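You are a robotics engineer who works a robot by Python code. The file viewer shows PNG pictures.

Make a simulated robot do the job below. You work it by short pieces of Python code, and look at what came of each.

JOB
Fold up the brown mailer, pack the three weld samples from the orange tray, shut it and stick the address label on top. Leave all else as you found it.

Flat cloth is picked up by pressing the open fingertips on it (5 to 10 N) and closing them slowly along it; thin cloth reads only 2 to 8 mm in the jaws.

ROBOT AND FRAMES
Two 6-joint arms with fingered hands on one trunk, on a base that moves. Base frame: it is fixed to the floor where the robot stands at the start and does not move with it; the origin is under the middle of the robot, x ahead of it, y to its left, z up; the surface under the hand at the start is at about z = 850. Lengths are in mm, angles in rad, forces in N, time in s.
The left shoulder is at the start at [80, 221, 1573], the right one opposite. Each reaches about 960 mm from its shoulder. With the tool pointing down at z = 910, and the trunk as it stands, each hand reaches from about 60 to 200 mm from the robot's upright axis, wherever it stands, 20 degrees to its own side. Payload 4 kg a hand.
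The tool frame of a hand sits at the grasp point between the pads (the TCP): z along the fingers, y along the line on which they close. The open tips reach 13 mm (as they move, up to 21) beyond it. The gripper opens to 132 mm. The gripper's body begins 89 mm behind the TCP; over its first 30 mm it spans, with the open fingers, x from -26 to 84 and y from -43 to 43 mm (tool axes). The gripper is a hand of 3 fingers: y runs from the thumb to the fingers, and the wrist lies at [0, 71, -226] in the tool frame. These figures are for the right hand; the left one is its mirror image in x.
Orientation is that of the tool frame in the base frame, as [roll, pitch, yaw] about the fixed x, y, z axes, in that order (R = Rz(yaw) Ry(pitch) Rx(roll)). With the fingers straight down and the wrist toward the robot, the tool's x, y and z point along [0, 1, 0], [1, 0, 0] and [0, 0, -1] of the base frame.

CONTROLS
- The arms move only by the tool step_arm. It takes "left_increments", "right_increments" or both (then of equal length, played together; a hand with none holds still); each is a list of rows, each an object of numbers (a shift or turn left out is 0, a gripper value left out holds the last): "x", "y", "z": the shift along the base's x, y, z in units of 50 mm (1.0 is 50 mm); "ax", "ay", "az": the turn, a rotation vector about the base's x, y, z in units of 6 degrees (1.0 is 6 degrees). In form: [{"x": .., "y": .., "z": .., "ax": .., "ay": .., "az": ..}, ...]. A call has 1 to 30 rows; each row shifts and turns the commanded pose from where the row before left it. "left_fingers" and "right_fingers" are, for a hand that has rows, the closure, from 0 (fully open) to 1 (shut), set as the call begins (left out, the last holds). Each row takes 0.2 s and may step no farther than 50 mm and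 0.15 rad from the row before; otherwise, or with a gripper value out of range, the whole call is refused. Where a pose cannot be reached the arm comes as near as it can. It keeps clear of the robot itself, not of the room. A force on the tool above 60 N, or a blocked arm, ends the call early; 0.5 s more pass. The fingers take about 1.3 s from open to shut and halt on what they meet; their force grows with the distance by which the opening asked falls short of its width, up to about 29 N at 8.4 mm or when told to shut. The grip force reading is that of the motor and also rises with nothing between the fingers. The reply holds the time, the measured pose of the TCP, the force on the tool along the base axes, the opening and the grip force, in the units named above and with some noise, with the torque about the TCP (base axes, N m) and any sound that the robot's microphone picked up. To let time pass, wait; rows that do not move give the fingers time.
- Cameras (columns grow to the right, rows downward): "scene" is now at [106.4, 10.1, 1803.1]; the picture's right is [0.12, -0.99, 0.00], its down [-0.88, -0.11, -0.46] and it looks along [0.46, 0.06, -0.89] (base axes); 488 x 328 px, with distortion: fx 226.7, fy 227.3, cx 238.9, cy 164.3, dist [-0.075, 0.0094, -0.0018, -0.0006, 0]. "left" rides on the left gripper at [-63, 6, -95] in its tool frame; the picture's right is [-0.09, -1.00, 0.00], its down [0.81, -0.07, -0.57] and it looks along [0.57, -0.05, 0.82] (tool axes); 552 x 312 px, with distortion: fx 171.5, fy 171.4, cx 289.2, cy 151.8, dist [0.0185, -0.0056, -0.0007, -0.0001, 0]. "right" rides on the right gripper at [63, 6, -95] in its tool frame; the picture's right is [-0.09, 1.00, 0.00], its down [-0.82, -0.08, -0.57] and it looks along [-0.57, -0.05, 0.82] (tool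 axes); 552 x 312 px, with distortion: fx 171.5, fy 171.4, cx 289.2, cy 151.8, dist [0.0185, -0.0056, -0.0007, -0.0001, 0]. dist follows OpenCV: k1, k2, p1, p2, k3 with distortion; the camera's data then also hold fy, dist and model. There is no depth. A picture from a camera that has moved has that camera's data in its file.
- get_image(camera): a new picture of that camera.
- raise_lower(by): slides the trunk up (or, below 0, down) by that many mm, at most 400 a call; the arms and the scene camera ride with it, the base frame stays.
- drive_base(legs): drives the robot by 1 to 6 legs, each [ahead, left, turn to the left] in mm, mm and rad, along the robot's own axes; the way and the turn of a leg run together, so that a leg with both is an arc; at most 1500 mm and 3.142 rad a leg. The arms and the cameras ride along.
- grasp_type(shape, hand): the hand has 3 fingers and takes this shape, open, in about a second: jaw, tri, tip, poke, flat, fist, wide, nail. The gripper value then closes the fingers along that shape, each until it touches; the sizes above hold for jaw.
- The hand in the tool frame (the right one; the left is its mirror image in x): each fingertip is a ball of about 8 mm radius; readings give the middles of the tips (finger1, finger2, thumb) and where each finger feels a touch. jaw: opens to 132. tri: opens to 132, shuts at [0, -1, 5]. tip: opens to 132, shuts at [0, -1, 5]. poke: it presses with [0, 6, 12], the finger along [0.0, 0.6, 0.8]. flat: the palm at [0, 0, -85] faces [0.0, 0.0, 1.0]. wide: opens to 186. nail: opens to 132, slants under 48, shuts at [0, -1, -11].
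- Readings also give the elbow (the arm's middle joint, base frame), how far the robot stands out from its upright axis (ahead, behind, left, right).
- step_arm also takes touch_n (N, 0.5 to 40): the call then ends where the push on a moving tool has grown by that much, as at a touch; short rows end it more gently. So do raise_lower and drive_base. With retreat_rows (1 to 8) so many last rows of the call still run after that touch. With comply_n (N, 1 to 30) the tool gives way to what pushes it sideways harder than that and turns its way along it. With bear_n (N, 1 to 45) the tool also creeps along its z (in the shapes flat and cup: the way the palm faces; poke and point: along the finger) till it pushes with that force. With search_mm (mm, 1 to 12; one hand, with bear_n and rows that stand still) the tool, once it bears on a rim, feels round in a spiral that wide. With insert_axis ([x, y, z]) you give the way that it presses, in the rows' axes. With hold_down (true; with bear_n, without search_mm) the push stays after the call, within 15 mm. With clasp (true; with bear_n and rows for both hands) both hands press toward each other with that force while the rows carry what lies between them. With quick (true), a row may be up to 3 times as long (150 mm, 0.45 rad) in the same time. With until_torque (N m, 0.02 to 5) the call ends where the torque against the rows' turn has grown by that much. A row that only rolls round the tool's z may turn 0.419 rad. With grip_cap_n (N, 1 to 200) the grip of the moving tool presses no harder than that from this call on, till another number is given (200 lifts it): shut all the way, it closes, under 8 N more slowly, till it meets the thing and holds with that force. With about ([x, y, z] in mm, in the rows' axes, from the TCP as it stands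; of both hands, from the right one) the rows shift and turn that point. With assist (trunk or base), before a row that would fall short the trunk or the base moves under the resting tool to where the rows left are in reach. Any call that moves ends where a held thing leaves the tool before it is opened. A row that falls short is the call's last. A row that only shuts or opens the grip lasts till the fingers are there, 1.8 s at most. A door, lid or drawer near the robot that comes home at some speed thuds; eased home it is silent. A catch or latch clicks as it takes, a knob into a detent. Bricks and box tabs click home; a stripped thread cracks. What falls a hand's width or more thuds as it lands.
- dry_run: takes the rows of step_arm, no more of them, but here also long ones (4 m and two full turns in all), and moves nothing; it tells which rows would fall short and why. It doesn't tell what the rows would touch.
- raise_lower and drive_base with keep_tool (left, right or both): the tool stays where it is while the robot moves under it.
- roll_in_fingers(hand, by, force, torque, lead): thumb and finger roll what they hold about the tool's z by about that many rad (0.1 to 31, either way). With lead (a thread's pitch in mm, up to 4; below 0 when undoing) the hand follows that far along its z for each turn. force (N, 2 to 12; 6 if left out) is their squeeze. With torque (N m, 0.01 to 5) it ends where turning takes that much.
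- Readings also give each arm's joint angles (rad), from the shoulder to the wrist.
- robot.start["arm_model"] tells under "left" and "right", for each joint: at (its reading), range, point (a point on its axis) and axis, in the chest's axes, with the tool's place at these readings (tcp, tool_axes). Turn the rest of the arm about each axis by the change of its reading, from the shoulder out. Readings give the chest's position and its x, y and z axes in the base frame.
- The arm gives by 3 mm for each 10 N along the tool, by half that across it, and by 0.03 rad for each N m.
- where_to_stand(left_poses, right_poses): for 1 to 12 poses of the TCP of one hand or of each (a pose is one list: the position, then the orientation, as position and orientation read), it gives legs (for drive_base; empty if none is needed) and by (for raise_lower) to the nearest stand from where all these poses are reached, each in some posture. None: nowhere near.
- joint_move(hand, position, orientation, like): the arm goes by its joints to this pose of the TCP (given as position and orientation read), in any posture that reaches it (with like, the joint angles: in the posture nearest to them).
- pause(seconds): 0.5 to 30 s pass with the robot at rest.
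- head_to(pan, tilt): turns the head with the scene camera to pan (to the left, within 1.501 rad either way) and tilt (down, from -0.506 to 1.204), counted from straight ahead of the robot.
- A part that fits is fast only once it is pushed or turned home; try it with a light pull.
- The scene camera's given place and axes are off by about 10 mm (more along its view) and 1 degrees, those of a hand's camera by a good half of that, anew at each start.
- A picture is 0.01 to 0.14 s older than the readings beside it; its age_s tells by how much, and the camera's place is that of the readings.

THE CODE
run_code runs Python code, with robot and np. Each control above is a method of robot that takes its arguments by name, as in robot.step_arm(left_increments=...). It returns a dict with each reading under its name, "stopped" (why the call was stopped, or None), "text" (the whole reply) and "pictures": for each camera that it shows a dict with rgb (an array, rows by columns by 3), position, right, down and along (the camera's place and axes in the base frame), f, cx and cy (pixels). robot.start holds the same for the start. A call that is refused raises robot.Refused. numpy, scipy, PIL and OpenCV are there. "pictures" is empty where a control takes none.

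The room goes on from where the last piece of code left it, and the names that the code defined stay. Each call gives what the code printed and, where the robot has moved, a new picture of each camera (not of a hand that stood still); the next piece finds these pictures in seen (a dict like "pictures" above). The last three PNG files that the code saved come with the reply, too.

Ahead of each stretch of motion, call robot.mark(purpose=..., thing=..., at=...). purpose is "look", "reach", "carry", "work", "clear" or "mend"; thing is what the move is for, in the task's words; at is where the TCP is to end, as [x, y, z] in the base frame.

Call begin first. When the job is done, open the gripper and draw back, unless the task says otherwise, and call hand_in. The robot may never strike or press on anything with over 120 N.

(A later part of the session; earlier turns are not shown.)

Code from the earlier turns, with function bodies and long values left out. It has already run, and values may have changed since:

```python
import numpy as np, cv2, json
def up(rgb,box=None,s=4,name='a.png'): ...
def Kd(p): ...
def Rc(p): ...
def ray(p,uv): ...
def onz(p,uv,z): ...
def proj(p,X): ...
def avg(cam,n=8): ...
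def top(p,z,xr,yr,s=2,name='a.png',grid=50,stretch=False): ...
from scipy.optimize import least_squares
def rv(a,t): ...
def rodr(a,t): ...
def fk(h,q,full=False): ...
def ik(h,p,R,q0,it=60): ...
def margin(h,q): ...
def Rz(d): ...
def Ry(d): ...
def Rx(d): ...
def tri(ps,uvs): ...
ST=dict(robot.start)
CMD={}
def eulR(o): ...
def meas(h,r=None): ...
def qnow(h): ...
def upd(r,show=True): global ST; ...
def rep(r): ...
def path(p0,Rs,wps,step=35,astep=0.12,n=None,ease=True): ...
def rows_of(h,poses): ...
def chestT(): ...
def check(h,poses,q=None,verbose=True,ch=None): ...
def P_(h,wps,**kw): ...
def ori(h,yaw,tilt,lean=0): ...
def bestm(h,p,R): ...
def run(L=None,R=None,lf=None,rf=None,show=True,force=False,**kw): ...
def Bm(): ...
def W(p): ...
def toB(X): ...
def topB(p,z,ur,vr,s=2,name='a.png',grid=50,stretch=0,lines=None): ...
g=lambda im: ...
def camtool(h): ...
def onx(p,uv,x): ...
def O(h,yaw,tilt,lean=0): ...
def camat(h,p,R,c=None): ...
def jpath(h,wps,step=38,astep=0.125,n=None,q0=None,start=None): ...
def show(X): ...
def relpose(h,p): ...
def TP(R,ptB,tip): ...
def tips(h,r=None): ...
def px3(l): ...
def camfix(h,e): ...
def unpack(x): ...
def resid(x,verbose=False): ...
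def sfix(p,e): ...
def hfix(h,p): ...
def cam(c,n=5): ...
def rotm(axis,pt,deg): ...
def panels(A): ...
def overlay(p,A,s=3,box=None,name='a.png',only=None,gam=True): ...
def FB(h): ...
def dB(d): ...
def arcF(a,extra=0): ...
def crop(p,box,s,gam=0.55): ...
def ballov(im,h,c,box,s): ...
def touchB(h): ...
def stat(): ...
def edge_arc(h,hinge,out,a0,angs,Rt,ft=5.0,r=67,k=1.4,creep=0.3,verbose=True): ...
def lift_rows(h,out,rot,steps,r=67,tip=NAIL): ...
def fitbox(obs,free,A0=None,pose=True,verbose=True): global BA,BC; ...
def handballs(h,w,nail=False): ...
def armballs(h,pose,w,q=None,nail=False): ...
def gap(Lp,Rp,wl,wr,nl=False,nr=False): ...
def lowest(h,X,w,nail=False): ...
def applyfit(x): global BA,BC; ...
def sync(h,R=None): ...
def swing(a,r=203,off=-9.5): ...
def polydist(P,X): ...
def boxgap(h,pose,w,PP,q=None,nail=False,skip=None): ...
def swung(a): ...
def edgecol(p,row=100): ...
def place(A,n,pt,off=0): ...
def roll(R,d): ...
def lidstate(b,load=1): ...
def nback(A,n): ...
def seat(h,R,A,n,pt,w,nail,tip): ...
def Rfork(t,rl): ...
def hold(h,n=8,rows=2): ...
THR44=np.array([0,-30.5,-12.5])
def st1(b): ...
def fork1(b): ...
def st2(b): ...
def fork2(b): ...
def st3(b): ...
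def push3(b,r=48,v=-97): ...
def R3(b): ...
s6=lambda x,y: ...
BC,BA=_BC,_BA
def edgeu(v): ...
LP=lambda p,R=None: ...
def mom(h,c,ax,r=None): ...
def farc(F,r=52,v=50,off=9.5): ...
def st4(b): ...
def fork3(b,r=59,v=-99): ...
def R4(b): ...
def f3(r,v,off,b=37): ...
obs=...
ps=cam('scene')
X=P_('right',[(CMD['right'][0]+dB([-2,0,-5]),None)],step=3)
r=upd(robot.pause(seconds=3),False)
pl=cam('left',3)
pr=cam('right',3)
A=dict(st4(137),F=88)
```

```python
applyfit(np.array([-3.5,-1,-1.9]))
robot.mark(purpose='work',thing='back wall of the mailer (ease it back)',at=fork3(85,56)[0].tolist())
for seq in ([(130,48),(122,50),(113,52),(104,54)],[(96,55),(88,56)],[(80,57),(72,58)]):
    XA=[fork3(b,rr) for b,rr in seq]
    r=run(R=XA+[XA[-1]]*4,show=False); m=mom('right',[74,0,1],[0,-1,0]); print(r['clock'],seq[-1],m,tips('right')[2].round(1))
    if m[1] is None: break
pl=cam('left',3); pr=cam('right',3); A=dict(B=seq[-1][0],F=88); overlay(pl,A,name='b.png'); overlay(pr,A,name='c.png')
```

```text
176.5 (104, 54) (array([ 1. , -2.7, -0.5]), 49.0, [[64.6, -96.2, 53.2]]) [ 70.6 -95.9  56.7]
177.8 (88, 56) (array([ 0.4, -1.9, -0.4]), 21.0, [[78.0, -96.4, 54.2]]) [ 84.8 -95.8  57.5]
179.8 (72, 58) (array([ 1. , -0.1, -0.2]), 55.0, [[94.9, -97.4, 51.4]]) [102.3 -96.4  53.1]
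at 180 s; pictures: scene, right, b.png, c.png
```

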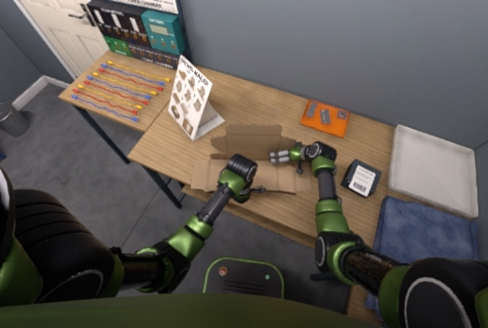

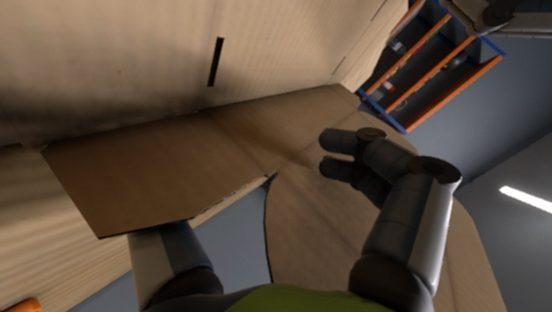

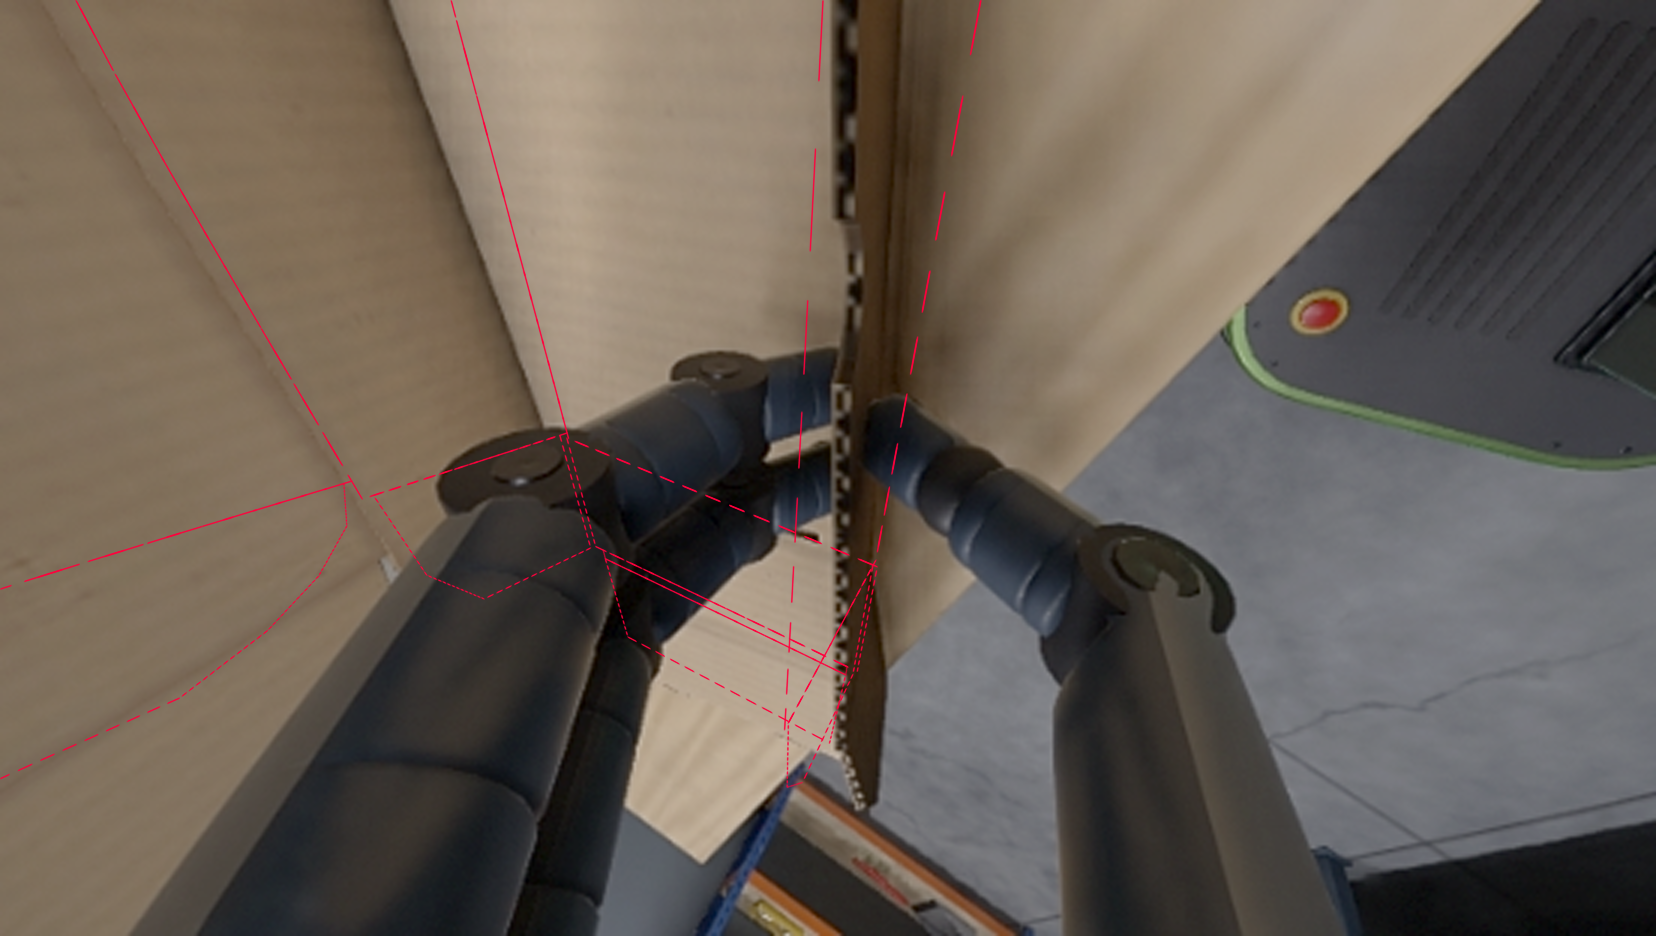

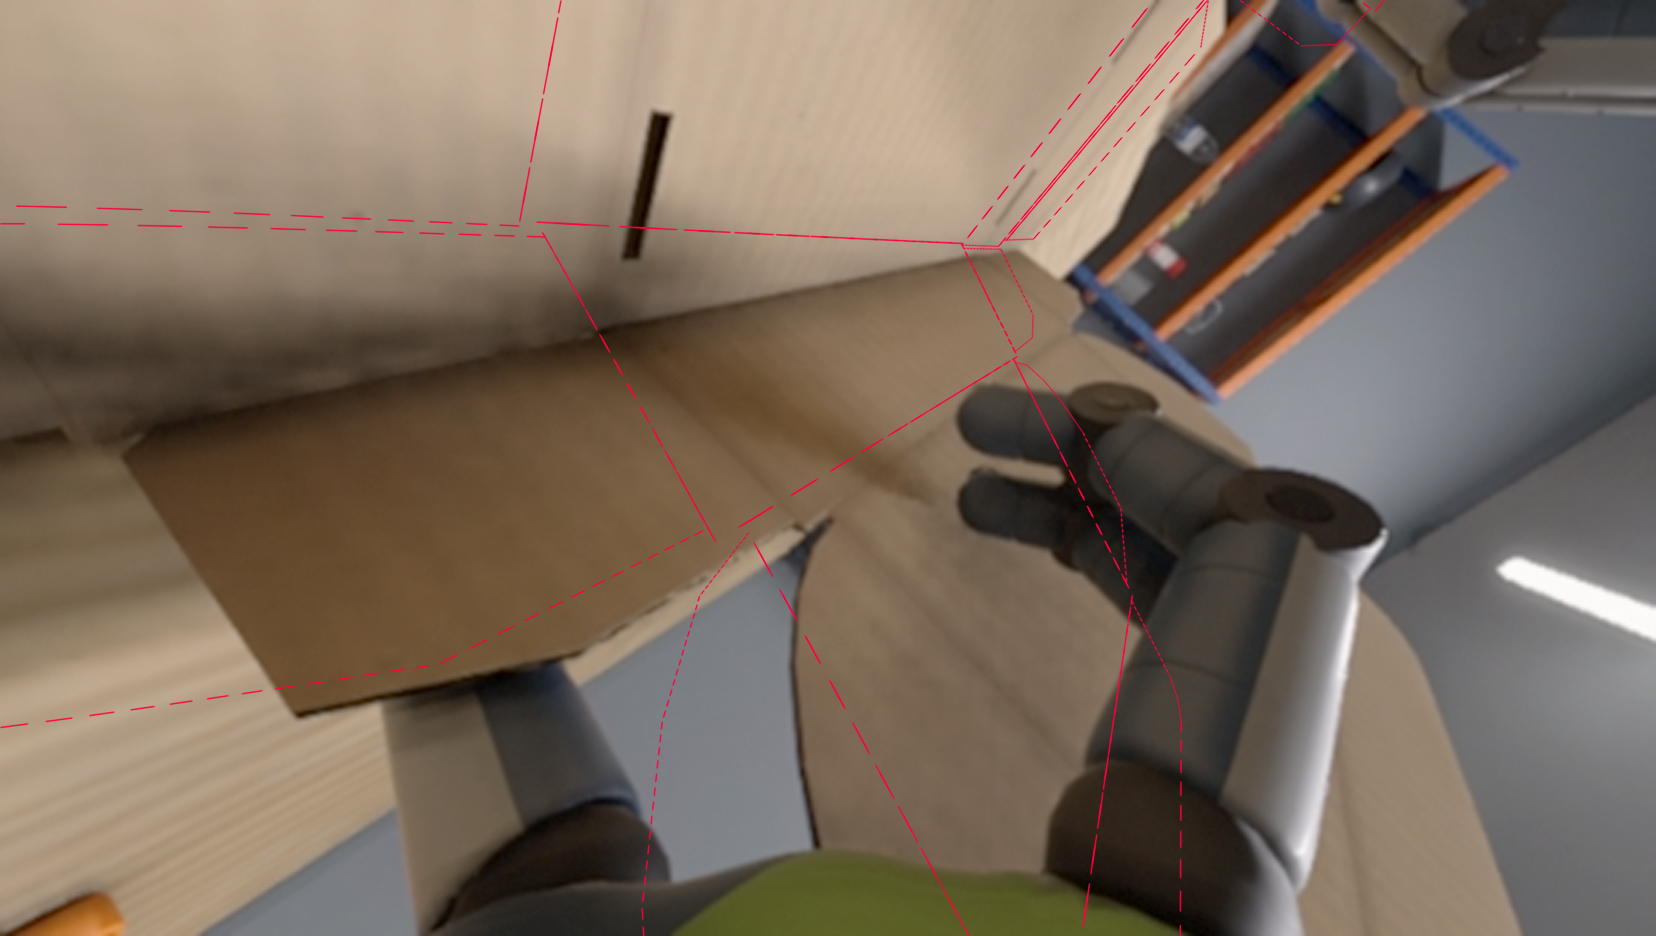

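```python
obs=[(pr,'lid',(142,-104.5),(832,517)),(pr,'BR',(124,-182),(298,714)),(pr,'BR',(83,-182),(122,455)),(pr,'base',(54,-109.3),(630,258)),(pr,'base',(24,-109.3),(662,115)),(pr,'base',(54,109.3),(997,226)),(pr,'base',(24,109.3),(1035,170)),(pr,'base',(-24,109.3),(1113,63)),(pr,'lid',(142,104.5),(1075,330)),
(pl,'base',((73,-100),(73,100)),(388,0)),(pl,'base',((73,-100),(73,100)),(540,420)),(pl,'lid',((142,-100),(142,100)),(45,0)),(pl,'lid',((142,-100),(142,100)),(330,480)),(pl,'F',((-141,-100),(-141,100)),(838,100)),(pl,'F',((-141,-100),(-141,100)),(835,700))]
x=fitbox(obs,['F','B','BR'],dict(F=70,B=88)); stat(); print(ST['left_position'],ST['left_gripper_width'])
```

```text
shift [14.6  8.3  5.4] {'F': 71.0, 'B': 92.0, 'BR': -3.6} res [-10.6  -4.3  -1.6  -7.6   4.3   1.2  -4.4  -3.1  -4.7  -1.9  -2.8  -2.
  -2.1  -0.9  -1.9   0.   -7.6   0.3   2.7   2.9   2.6   4.7  -0.2   0.4]
left tips [[-68.1, 21.5, 43.0], [-69.1, 45.6, 43.2], [-81.6, 33.7, 37.9]] F_B [-4.5  0.1 13.5] touch [[-72.6, 21.3, 42.8], [-74.2, 44.3, 42.1], [-75.9, 32.3, 40.1]]
right tips [[54.9, -70.6, 83.8], [73.4, -65.5, 96.9], [102.3, -96.4, 53.1]] F_B [1.7 0.2 0.1] touch [None, None, [94.9, -97.4, 51.4]]
[394.3, 174.2, 895.5] 1.4
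at 180 s; pictures: none, as the robot has not moved
```

```python
def fit2(obs,free,A0=None,tip=(.3,.3,.3),verbose=True):
    """as fitbox, with pitch about the front crease (back up >0), roll (left up>0) and lift"""
    A0=dict(A0 or {})
    def res(x):
        A=dict(A0,**dict(zip(free,x[6:]))); out=[]
        Rt=rodr(np.array([0,-1.,0]),np.radians(x[3]))@rodr(np.array([1.,0,0]),np.radians(x[4])); c=np.array([-74,0,0.])
        Wx=lambda P: BC+dB([x[0],x[1],x[5]])+Rz(BA+x[2])@(c+Rt@(P-c))
        PP=panels(A); P0=panels({})
        def pl_(n,pt):
            e1=P0[n][1]-P0[n][0]; e2=P0[n][2]-P0[n][0]; P1=PP[n]
            cc=np.linalg.lstsq(np.c_[e1[:2],e2[:2]],np.array(pt[:2])-P0[n][0,:2],rcond=None)[0]
            nrm=np.cross(P1[1]-P1[0],P1[2]-P1[0])/np.cross(e1,e2)[2]
            return P1[0]+cc[0]*(P1[1]-P1[0])+cc[1]*(P1[2]-P1[0])+nrm*(pt[2] if len(pt)>2 else 1.0)
        for p,n,pt,uv in obs:
            if np.ndim(pt)==1: out+=list(proj(p,Wx(pl_(n,pt)))[0]-px3(uv))
            else:
                a,b=Wx(pl_(n,pt[0])),Wx(pl_(n,pt[1])); nn=np.cross(a-p['position'],b-p['position']); nn/=np.linalg.norm(nn)
                out.append(ray(p,px3(uv))[0]@nn*p['f'])
        return np.r_[out,x[:3]*[.03,.03,.05],x[3:6]*tip]
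    s=least_squares(res,np.r_[np.zeros(6),[A0.get(k,0) for k in free]],loss='soft_l1',f_scale=1.5)
    if verbose: print('shift',s.x[:3],'pitch,roll,lift',s.x[3:6],dict(zip(free,s.x[6:].round(1).tolist())),'res',s.fun[:-6])
    return s.x
x=fit2(obs,['F','B','BR'],dict(F=70,B=88),tip=(.1,.5,.5))
```

```text
shift [13.   7.5  5.2] pitch,roll,lift [ 2.9 -0.2 -0.2] {'F': 75.7, 'B': 93.0, 'BR': 2.9} res [-0.2 -0.5 -0.6 -0.5  0.   0.5  1.   0.8  0.5 -0.3  0.1 -0.5  0.4 -0.2
 -0.2 -0.6 -2.1  0.8 -0.8 -0.2 -1.8  0.9 -0.1  0.3]
at 180 s; pictures: none, as the robot has not moved
```

```python
applyfit(x); print(BC,BA, toB(CMD['left'][0]), toB(meas('left')[0]))
c,C=chestT()
for dz in (0,30,55,90):
    print('trunk',dz)
    for tilt in (0,8,15):
        row=[]
        for lean in (-30,-15,0,15,30,45):
            R=O('left',0,tilt,lean); p=W([-74,36,46])
            qs,bad,w=check('left',path(*CMD['left'],[(p,R)],step=60,astep=.2),verbose=False,ch=(c+[0,0,dz],C))
            row.append('%5.2f'%(margin('left',qs[-1]).min() if not(bad and bad[-1][0]==len(qs)-1) else -1))
        print('  tilt',tilt,' '.join(row))
print('right, yaw 90 at the side')
for dz in (0,30,55,90):
    row=[]
    for tilt,pos in ((0,[0,-112,35]),(10,[0,-112,35]),(30,[0,-90,90]),(50,[-10,-220,35]),(70,[0,-125,80]),(88,[0,-125,80])):
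        R=O('right',90,tilt); p=W(pos)
        qs,bad,w=check('right',path(*CMD['right'],[(p,R)],step=60,astep=.2),verbose=False,ch=(c+[0,0,dz],C))
        row.append('%d:%5.2f'%(tilt,margin('right',qs[-1]).min() if not(bad and bad[-1][0]==len(qs)-1) else -1))
    print(dz,' '.join(row))
```

```text
[483.4 192.  849.9] 33.046178077117766 [-85.1  35.3  46.4] [-84.4  33.7  45.6]
trunk 0
  tilt 0 -1.00 -1.00 -1.00 -1.00 -1.00 -1.00
  tilt 8 -1.00 -1.00 -1.00 -1.00  0.00  0.01
  tilt 15 -1.00 -1.00  0.00  0.06  0.09  0.09
trunk 30
  tilt 0 -1.00 -1.00 -1.00 -1.00 -1.00  0.01
  tilt 8 -1.00 -1.00  0.00  0.04  0.08  0.09
  tilt 15  0.00  0.03  0.08  0.14  0.17  0.17
trunk 55
  tilt 0  0.09 -1.00  0.00  0.03  0.06  0.08
  tilt 8  0.06  0.04  0.07  0.12  0.14  0.15
  tilt 15  0.09  0.11  0.16  0.21  0.23  0.23
trunk 90
  tilt 0 -1.00  0.15  0.12  0.14  0.17  0.21
  tilt 8  0.29  0.17  0.19  0.22  0.25  0.26
  tilt 15  0.26  0.23  0.27  0.31  0.33  0.33
right, yaw 90 at the side
0 0: 0.29 10: 0.34 30: 0.29 50: 0.53 70: 0.48 88: 0.56
30 0: 0.37 10: 0.43 30: 0.37 50: 0.63 70: 0.58 88:-1.00
55 0: 0.44 10: 0.50 30: 0.45 50: 0.73 70: 0.68 88:-1.00
90 0: 0.57 10: 0.63 30: 0.56 50: 0.50 70: 0.29 88:-1.00
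at 180 s; pictures: none, as the robot has not moved
```

```python
R5=roll(O('right',80,56),-30)
def th(pB,R): return (TP(R,pB,THR44),R)
e0=place(dict(B=66),'BR',(74+44,-160),-12); print(e0,tips('right')[2])
X=P_('right',[th(place(dict(B=78),'B',(74+52,-118),-11),roll(O('right',81,57),-36)),th(e0,R5)],step=14)
qs,_,_=check('right',X)
for p,q in zip(X,qs): PP=panels(dict(B=75)); print(toB(p[0]+p[1]@THR44).round(),boxgap('right',p,44,{k:PP[k] for k in('B','BR','DR','lid')},q,True),lowest('right',[p],44,True))
```

```text
[ 102.9 -160.    36.3] [  79.4 -111.6   53.1]
right n 5 min margin 0.91 bad [] q [0.05, 0.39, 0.97, 0.37, -1.04, -2.04]
[  90. -117.   51.] {'B': -3, 'BR': -6, 'DR': 12, 'lid': 11} [33]
[  97. -124.   48.] {'B': 6, 'BR': 1, 'DR': 17, 'lid': 12} [30]
[  99. -136.   44.] {'B': 17, 'BR': 4, 'DR': 8, 'lid': 7} [26]
[ 101. -148.   40.] {'B': 12, 'BR': 7, 'DR': 3, 'lid': 4} [22]
[ 103. -160.   36.] {'B': 11, 'BR': 10, 'DR': -1, 'lid': 10} [18]
at 180 s; pictures: none, as the robot has not moved
```

```python
R5=roll(O('right',80,57),-44)
e0=place(dict(B=72),'BR',(74+46,-158),-11)
X=P_('right',[th(place(dict(B=78),'B',(74+52,-116),-11),roll(O('right',80,58),-43)),th(e0,R5)],step=14)
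PP=panels(dict(B=80)); print(boxgap('right',X[-1],44,{k:PP[k] for k in('B','BR','DR','lid')},None,True))
robot.mark(purpose='reach',thing='right rear ear of the mailer',at=X[-1][0].tolist())
r=run(R=X+[X[-1]]*2,show=False); stat()
pl=cam('left',3); pr=cam('right',3); A=dict(B=75,F=73); overlay(pl,A,name='b.png'); overlay(pr,A,name='c.png')
```

```text
{'B': 15, 'BR': 8, 'DR': 9, 'lid': 16}
left tips [[-79.3, 21.3, 42.9], [-78.1, 45.4, 43.1], [-91.7, 33.4, 38.9]] F_B [-3.7  1.6 13.1] touch [[-83.4, 21.3, 43.1], [-82.6, 44.5, 42.4], [-85.5, 33.3, 40.7]]
right tips [[53.4, -127.5, 72.2], [72.0, -122.6, 85.2], [100.0, -156.5, 43.3]] F_B [-0.4 -0.3  0.5] touch None
at 182 s; pictures: scene, right, b.png, c.png
```

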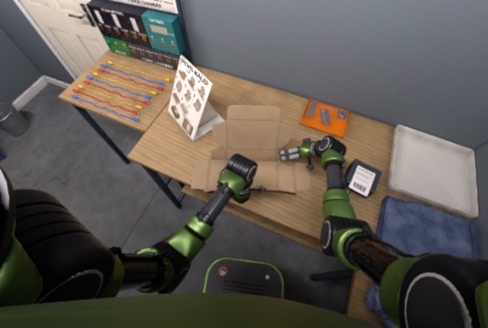

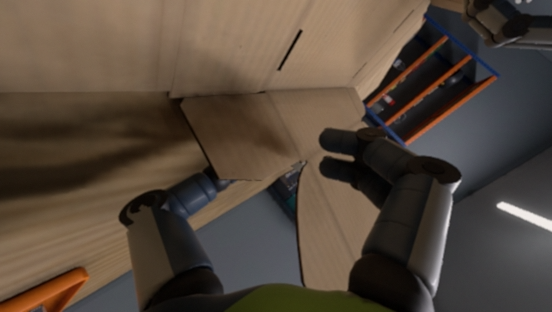

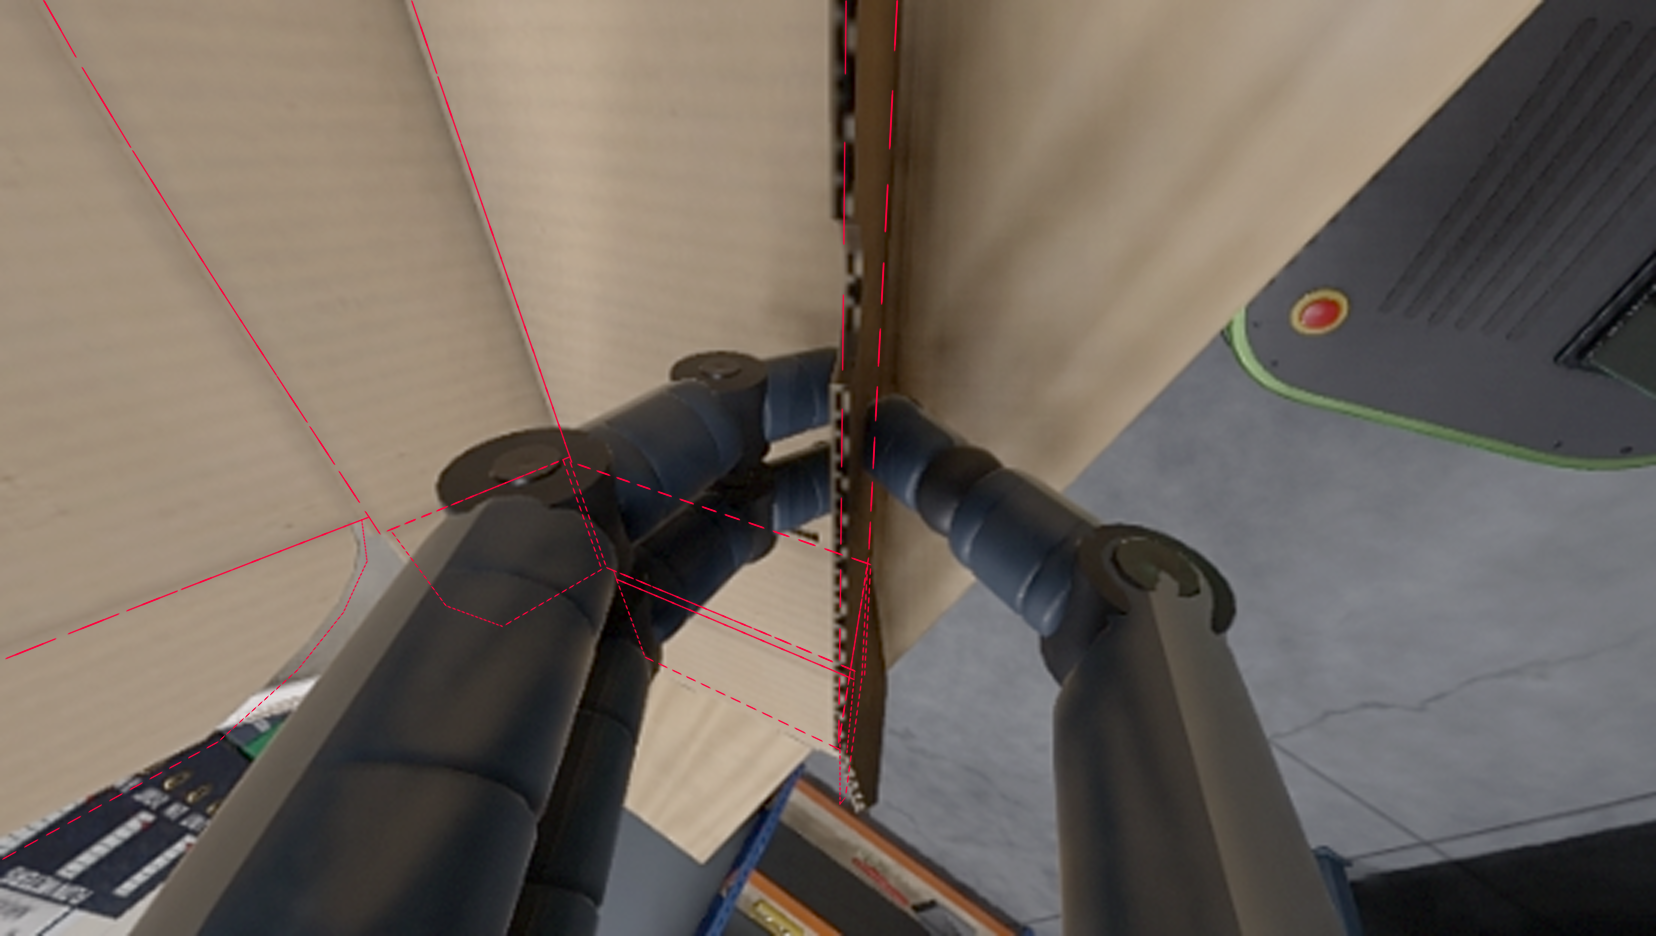

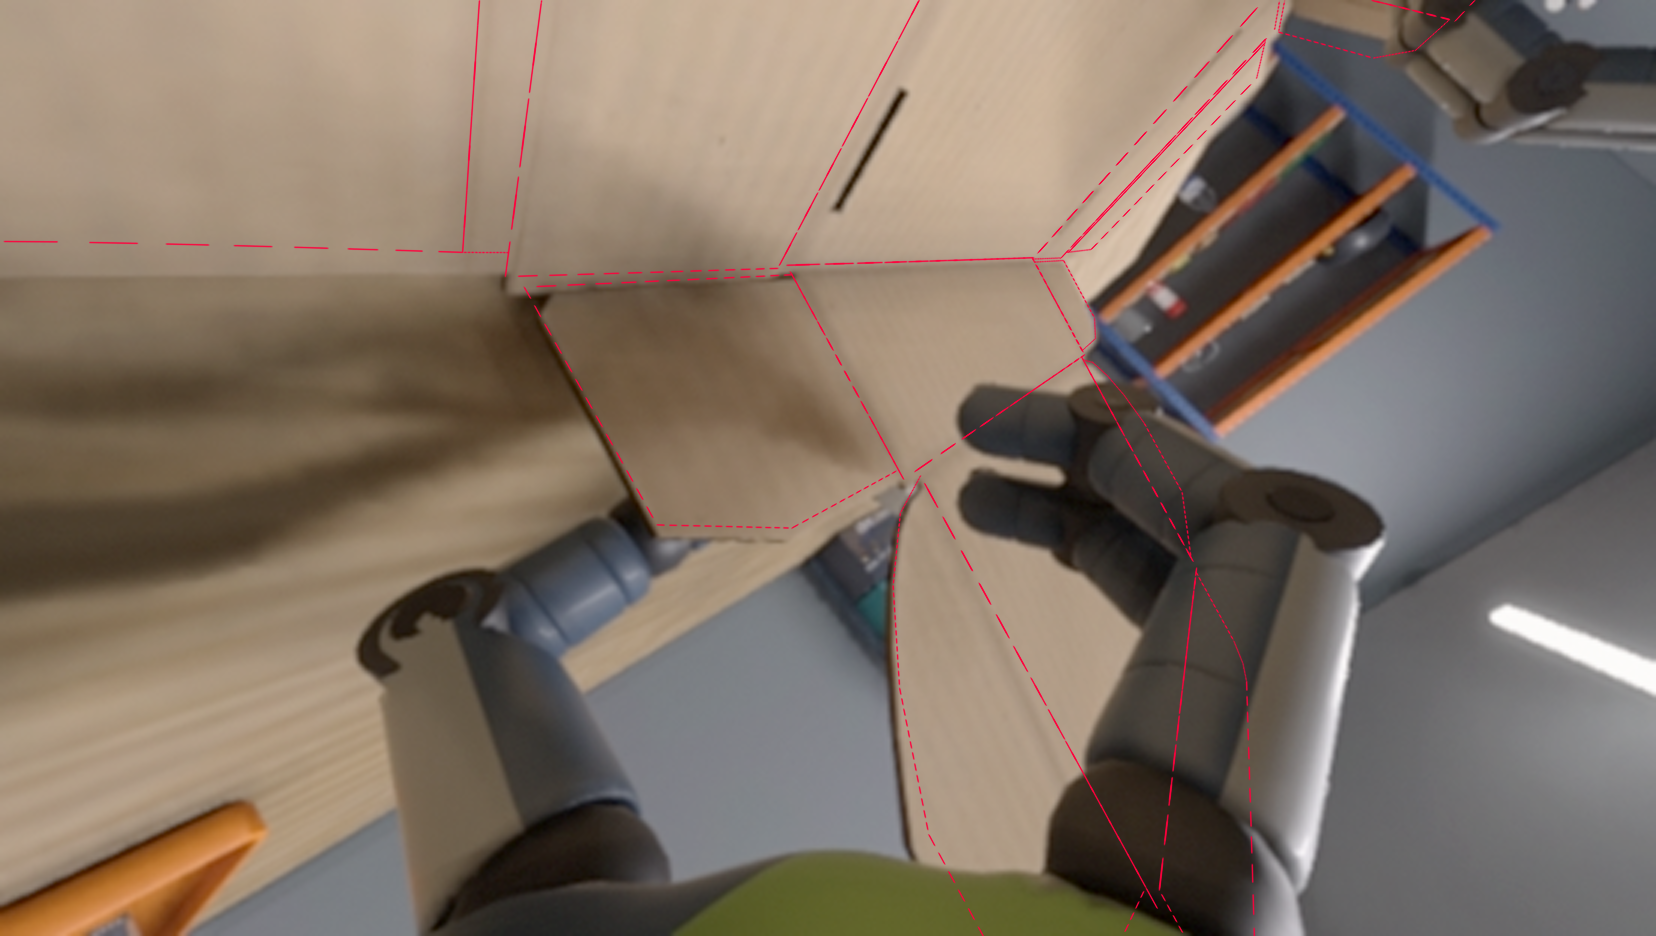

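```python
sync('left')
RP=O('left',0,16,20); pp=W([-73.5,36,53])
XL=P_('left',[(pp,RP)],step=8,astep=.1); check('left',XL); print(gap(XL,None,8,44,False,True))
robot.mark(purpose='mend',thing='front wall of the mailer (stand it upright)',at=pp.tolist())
r=run(L=XL+[XL[-1]],lf=0.93,show=False); sync('left'); stat()
pl=cam('left',3); pr=cam('right',3); A=dict(B=75,F=88); overlay(pl,A,name='b.png'); overlay(pr,A,name='c.png')
```

```text
left n 4 min margin 0.07 bad [] q [-0.24, 0.0, 1.62, 0.43, -1.94, 0.26]
[161, 165, 170, 172]
left tips [[-65.0, 23.3, 49.5], [-64.2, 46.5, 43.6], [-85.3, 35.5, 42.1]] F_B [-0.4 -0.4 -0.3] touch None
right tips [[54.5, -125.2, 69.8], [73.1, -120.4, 82.8], [101.5, -153.8, 39.2]] F_B [-0.3  0.9 -0.3] touch None
at 184 s; pictures: scene, left, b.png, c.png
```

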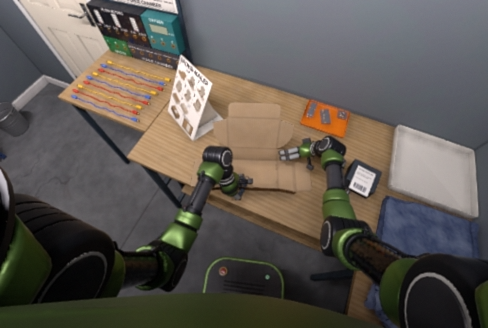

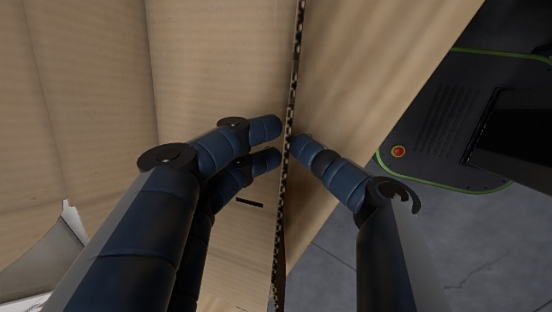

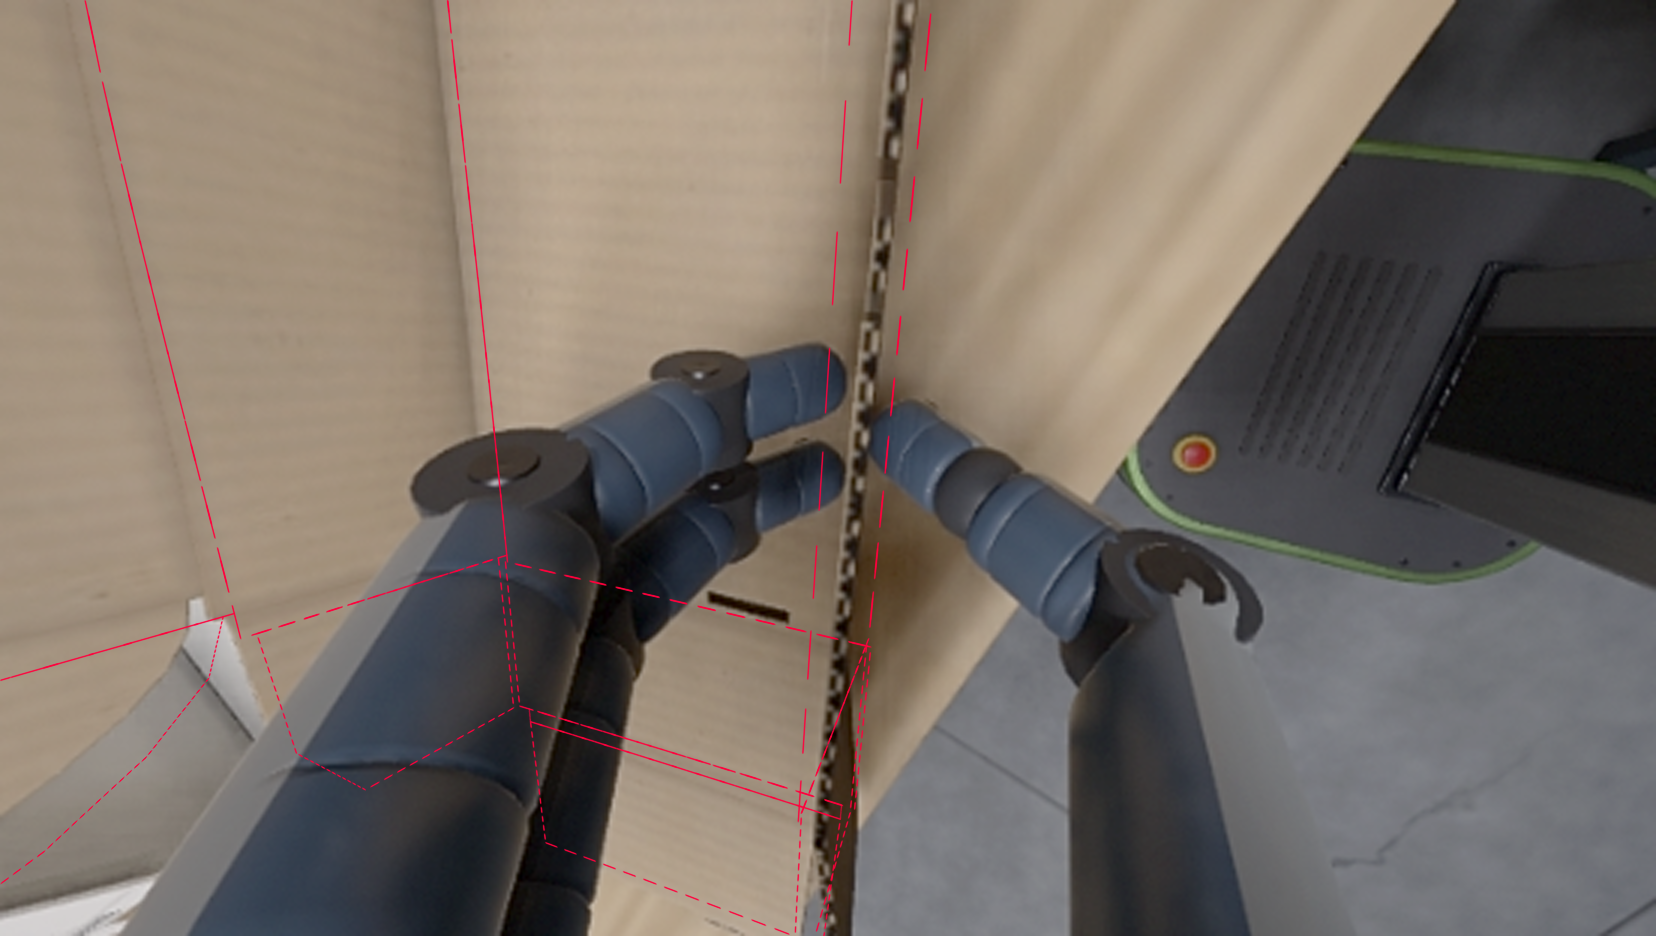

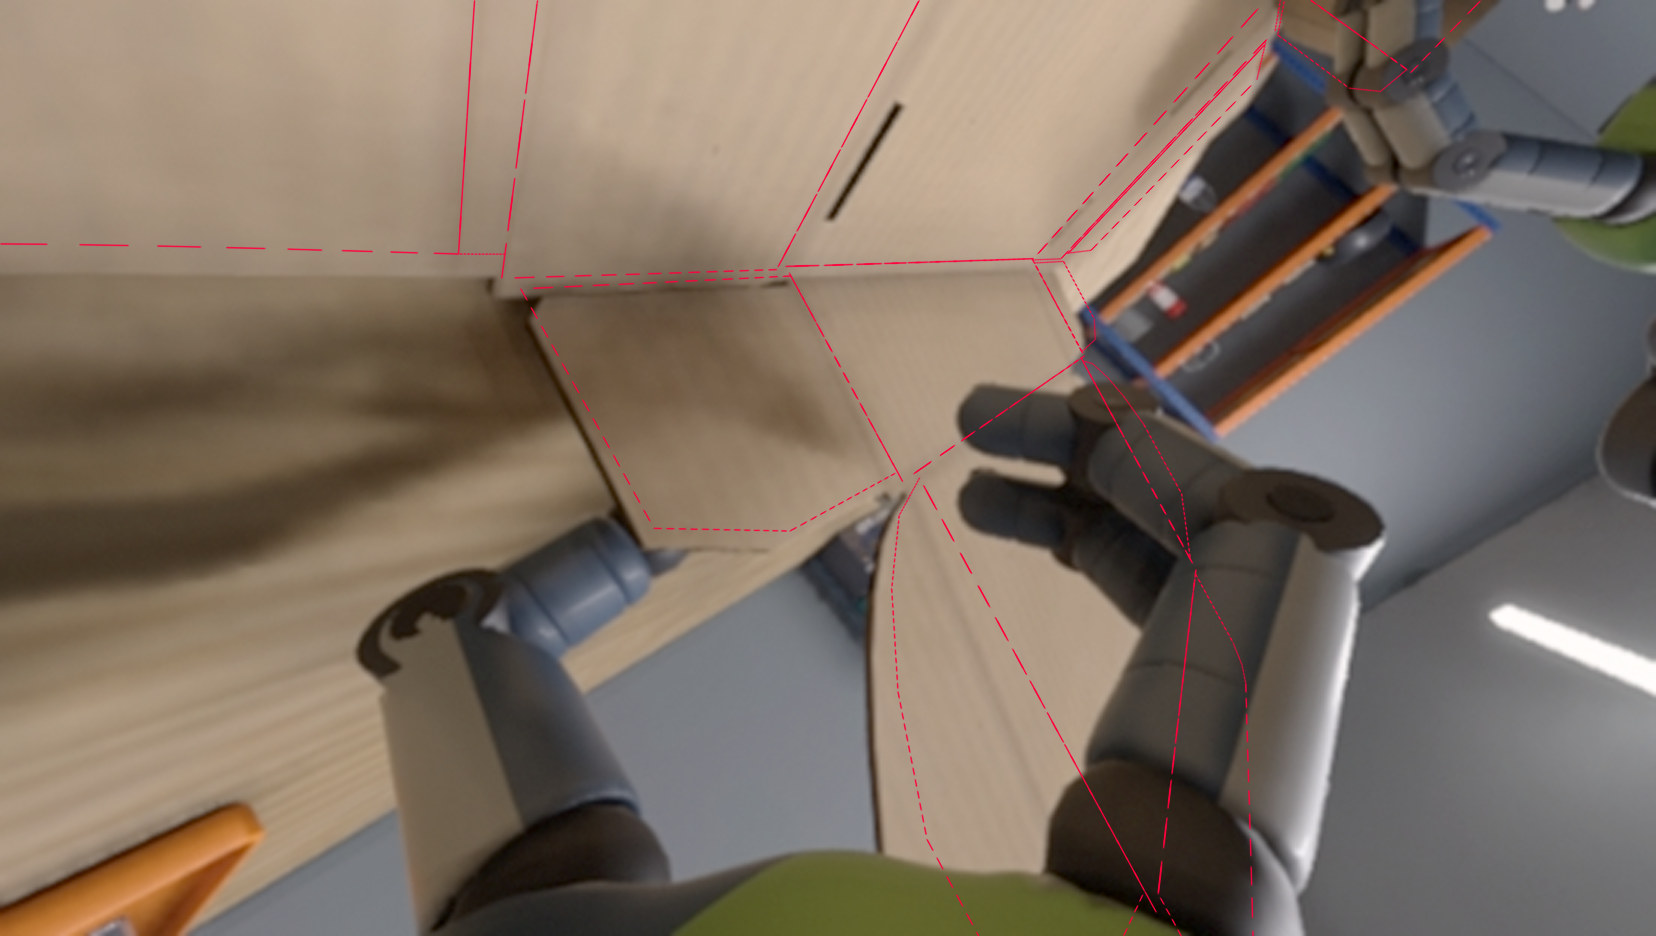

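```python
obs=[(pr,'lid',(142,-104.5),(905,494)),(pr,'BR',(124,-182),(642,547)),(pr,'BR',(83,-182),(530,320)),(pr,'base',(54,-109.3),(830,218)),(pr,'base',(24,-109.3),(898,104)),(pr,'SR',(75,-183.5),(497,298)),(pr,'base',(75,-114),(786,284)),(pr,'lid',(142,104.5),(1080,368)),
(pl,'base',((73,-100),(73,100)),(435,0)),(pl,'base',((73,-100),(73,100)),(476,420)),(pl,'lid',(142,104.5),(200,598)),(pl,'lid',((142,-100),(142,100)),(68,0)),(pl,'base',(-24,109.3),(710,596)),(pl,'base',(-54,109.3),(788,615)),(pl,'F',((-141,-100,0),(-141,100,0)),(897,100)),(pl,'F',((-141,-100,0),(-141,100,0)),(838,700)),(pl,'F',(-141,11,0),(870,322))]
x=fit2(obs,['F','B','BR'],dict(F=84,B=75),tip=(.5,1,1))
```

```text
shift [ 3.9 -1.4 -1. ] pitch,roll,lift [0.4 0.1 1.7] {'F': 78.8, 'B': 71.6, 'BR': 1.5} res [ 0.1 -1.8  1.1  0.3  0.7  2.4 -1.2  0.  -1.4 -1.6 -1.1 -0.8 -2.6 -0.1
 -2.8  0.9 -0.6 -0.5 -0.3  0.8 -1.3  0.8  0.3  1.7  0.5 -0.3 -1.2  1.
  0.5]
at 184 s; pictures: none, as the robot has not moved
```

```python
applyfit(x)
RP0=O('left',0,26,20); p0=W([-84,37,52])
XL=P_('left',[(p0,RP0)],step=8,astep=.1)
r=run(L=XL,show=False); stat()
r=run(L=[XL[-1]],lf=1.0,grip_cap_n=26,show=False); stat()
pm=meas('left')[0]; CMD['left']=(pm,RP0)
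def about(pose,cB,axB,deg):
    Q=rodr(dB(axB),np.radians(deg)); c=W(cB); return (c+Q@(pose[0]-c),Q@pose[1])
r=hold('left',16,rows=2); stat()
XL=[about(CMD['left'],[-74,0,0],[0,1,0],d) for d in (3.5,7,10.5)]
check('left',XL)
robot.mark(purpose='work',thing='front wall of the mailer (hold it upright)',at=XL[-1][0].tolist())
Rk=XL[-1][1]
r=run(L=XL+[XL[-1]]*2,bear_n=16,insert_axis=[0,0,-1],hold_down=True); CMD['left']=(meas('left')[0],Rk); stat()
pl=cam('left',3); pr=cam('right',3); A=dict(B=72,F=90); overlay(pl,A,name='b.png'); overlay(pr,A,name='c.png')
```

```text
left tips [[-73.9, 24.0, 55.4], [-70.6, 46.5, 47.8], [-94.8, 36.7, 41.4]] F_B [ 0.6 -0.6 -0.5] touch None
right tips [[52.9, -123.0, 69.6], [71.4, -117.8, 82.6], [100.4, -150.8, 39.0]] F_B [-0.3  0.8 -0.7] touch None
left tips [[-77.9, 24.6, 53.3], [-75.4, 47.5, 45.4], [-89.6, 36.0, 44.6]] F_B [-0.3  1.   0.5] touch [[-82.2, 24.7, 51.6], [-81.1, 47.3, 44.7], [-84.1, 35.8, 46.3]]
right tips [[52.8, -123.0, 69.8], [71.3, -117.8, 82.8], [100.3, -150.7, 39.2]] F_B [-0.3  1.6  0.9] touch None
left tips [[-78.7, 24.5, 51.5], [-76.3, 46.9, 43.2], [-89.8, 36.6, 43.7]] F_B [-3.5  0.8 17.1] touch [[-82.5, 24.8, 49.4], [-80.6, 45.8, 41.1], [-84.0, 35.3, 46.2]]
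right tips [[51.0, -124.3, 72.1], [69.5, -119.0, 85.1], [98.6, -151.9, 41.5]] F_B [ 0.4 -0.5 -0.2] touch None
left n 3 min margin 0.06 bad [] q [-0.23, 0.02, 1.59, 0.42, -1.94, 0.23]
t=188.3 stop=None
 l p=[403.4, 185.7, 899.5] F=[-2.2, -2.7, 17.0] T=[0.01, -0.04, 0.04] w=2.8 g=26.6
 r p=[623.3, 129.6, 903.6] F=[-0.1, -0.7, 0.0] T=[0.0, 0.0, 0.05] w=43.1 g=0.0
  left_mean force: [-2.33, -1.72, 18.72]
  left_still pressing with: 16
  left_touch: [[-12.5, 4.1, 3.3], [10.5, 2.0, 3.1], [-0.4, -0.1, 2.7]]
  right_mean force: [-0.16, 0.6, -0.3]
  left joints allow a turn about the tool's z of: [3.142, -2.618]
   left off [0.5 2.4 0.5] rot [-0.  -0.5 -0. ]
left tips [[-66.4, 25.8, 51.8], [-66.7, 48.6, 43.3], [-78.8, 37.9, 47.0]] F_B [-3.3 -1.1 17. ] touch [[-71.4, 25.6, 51.9], [-71.3, 47.2, 43.8], [-74.5, 37.1, 47.3]]
right tips [[51.7, -122.8, 71.1], [70.2, -117.6, 84.1], [99.2, -150.5, 40.5]] F_B [-0.5 -0.5  0. ] touch None
at 188 s; pictures: scene, left, b.png, c.png
```

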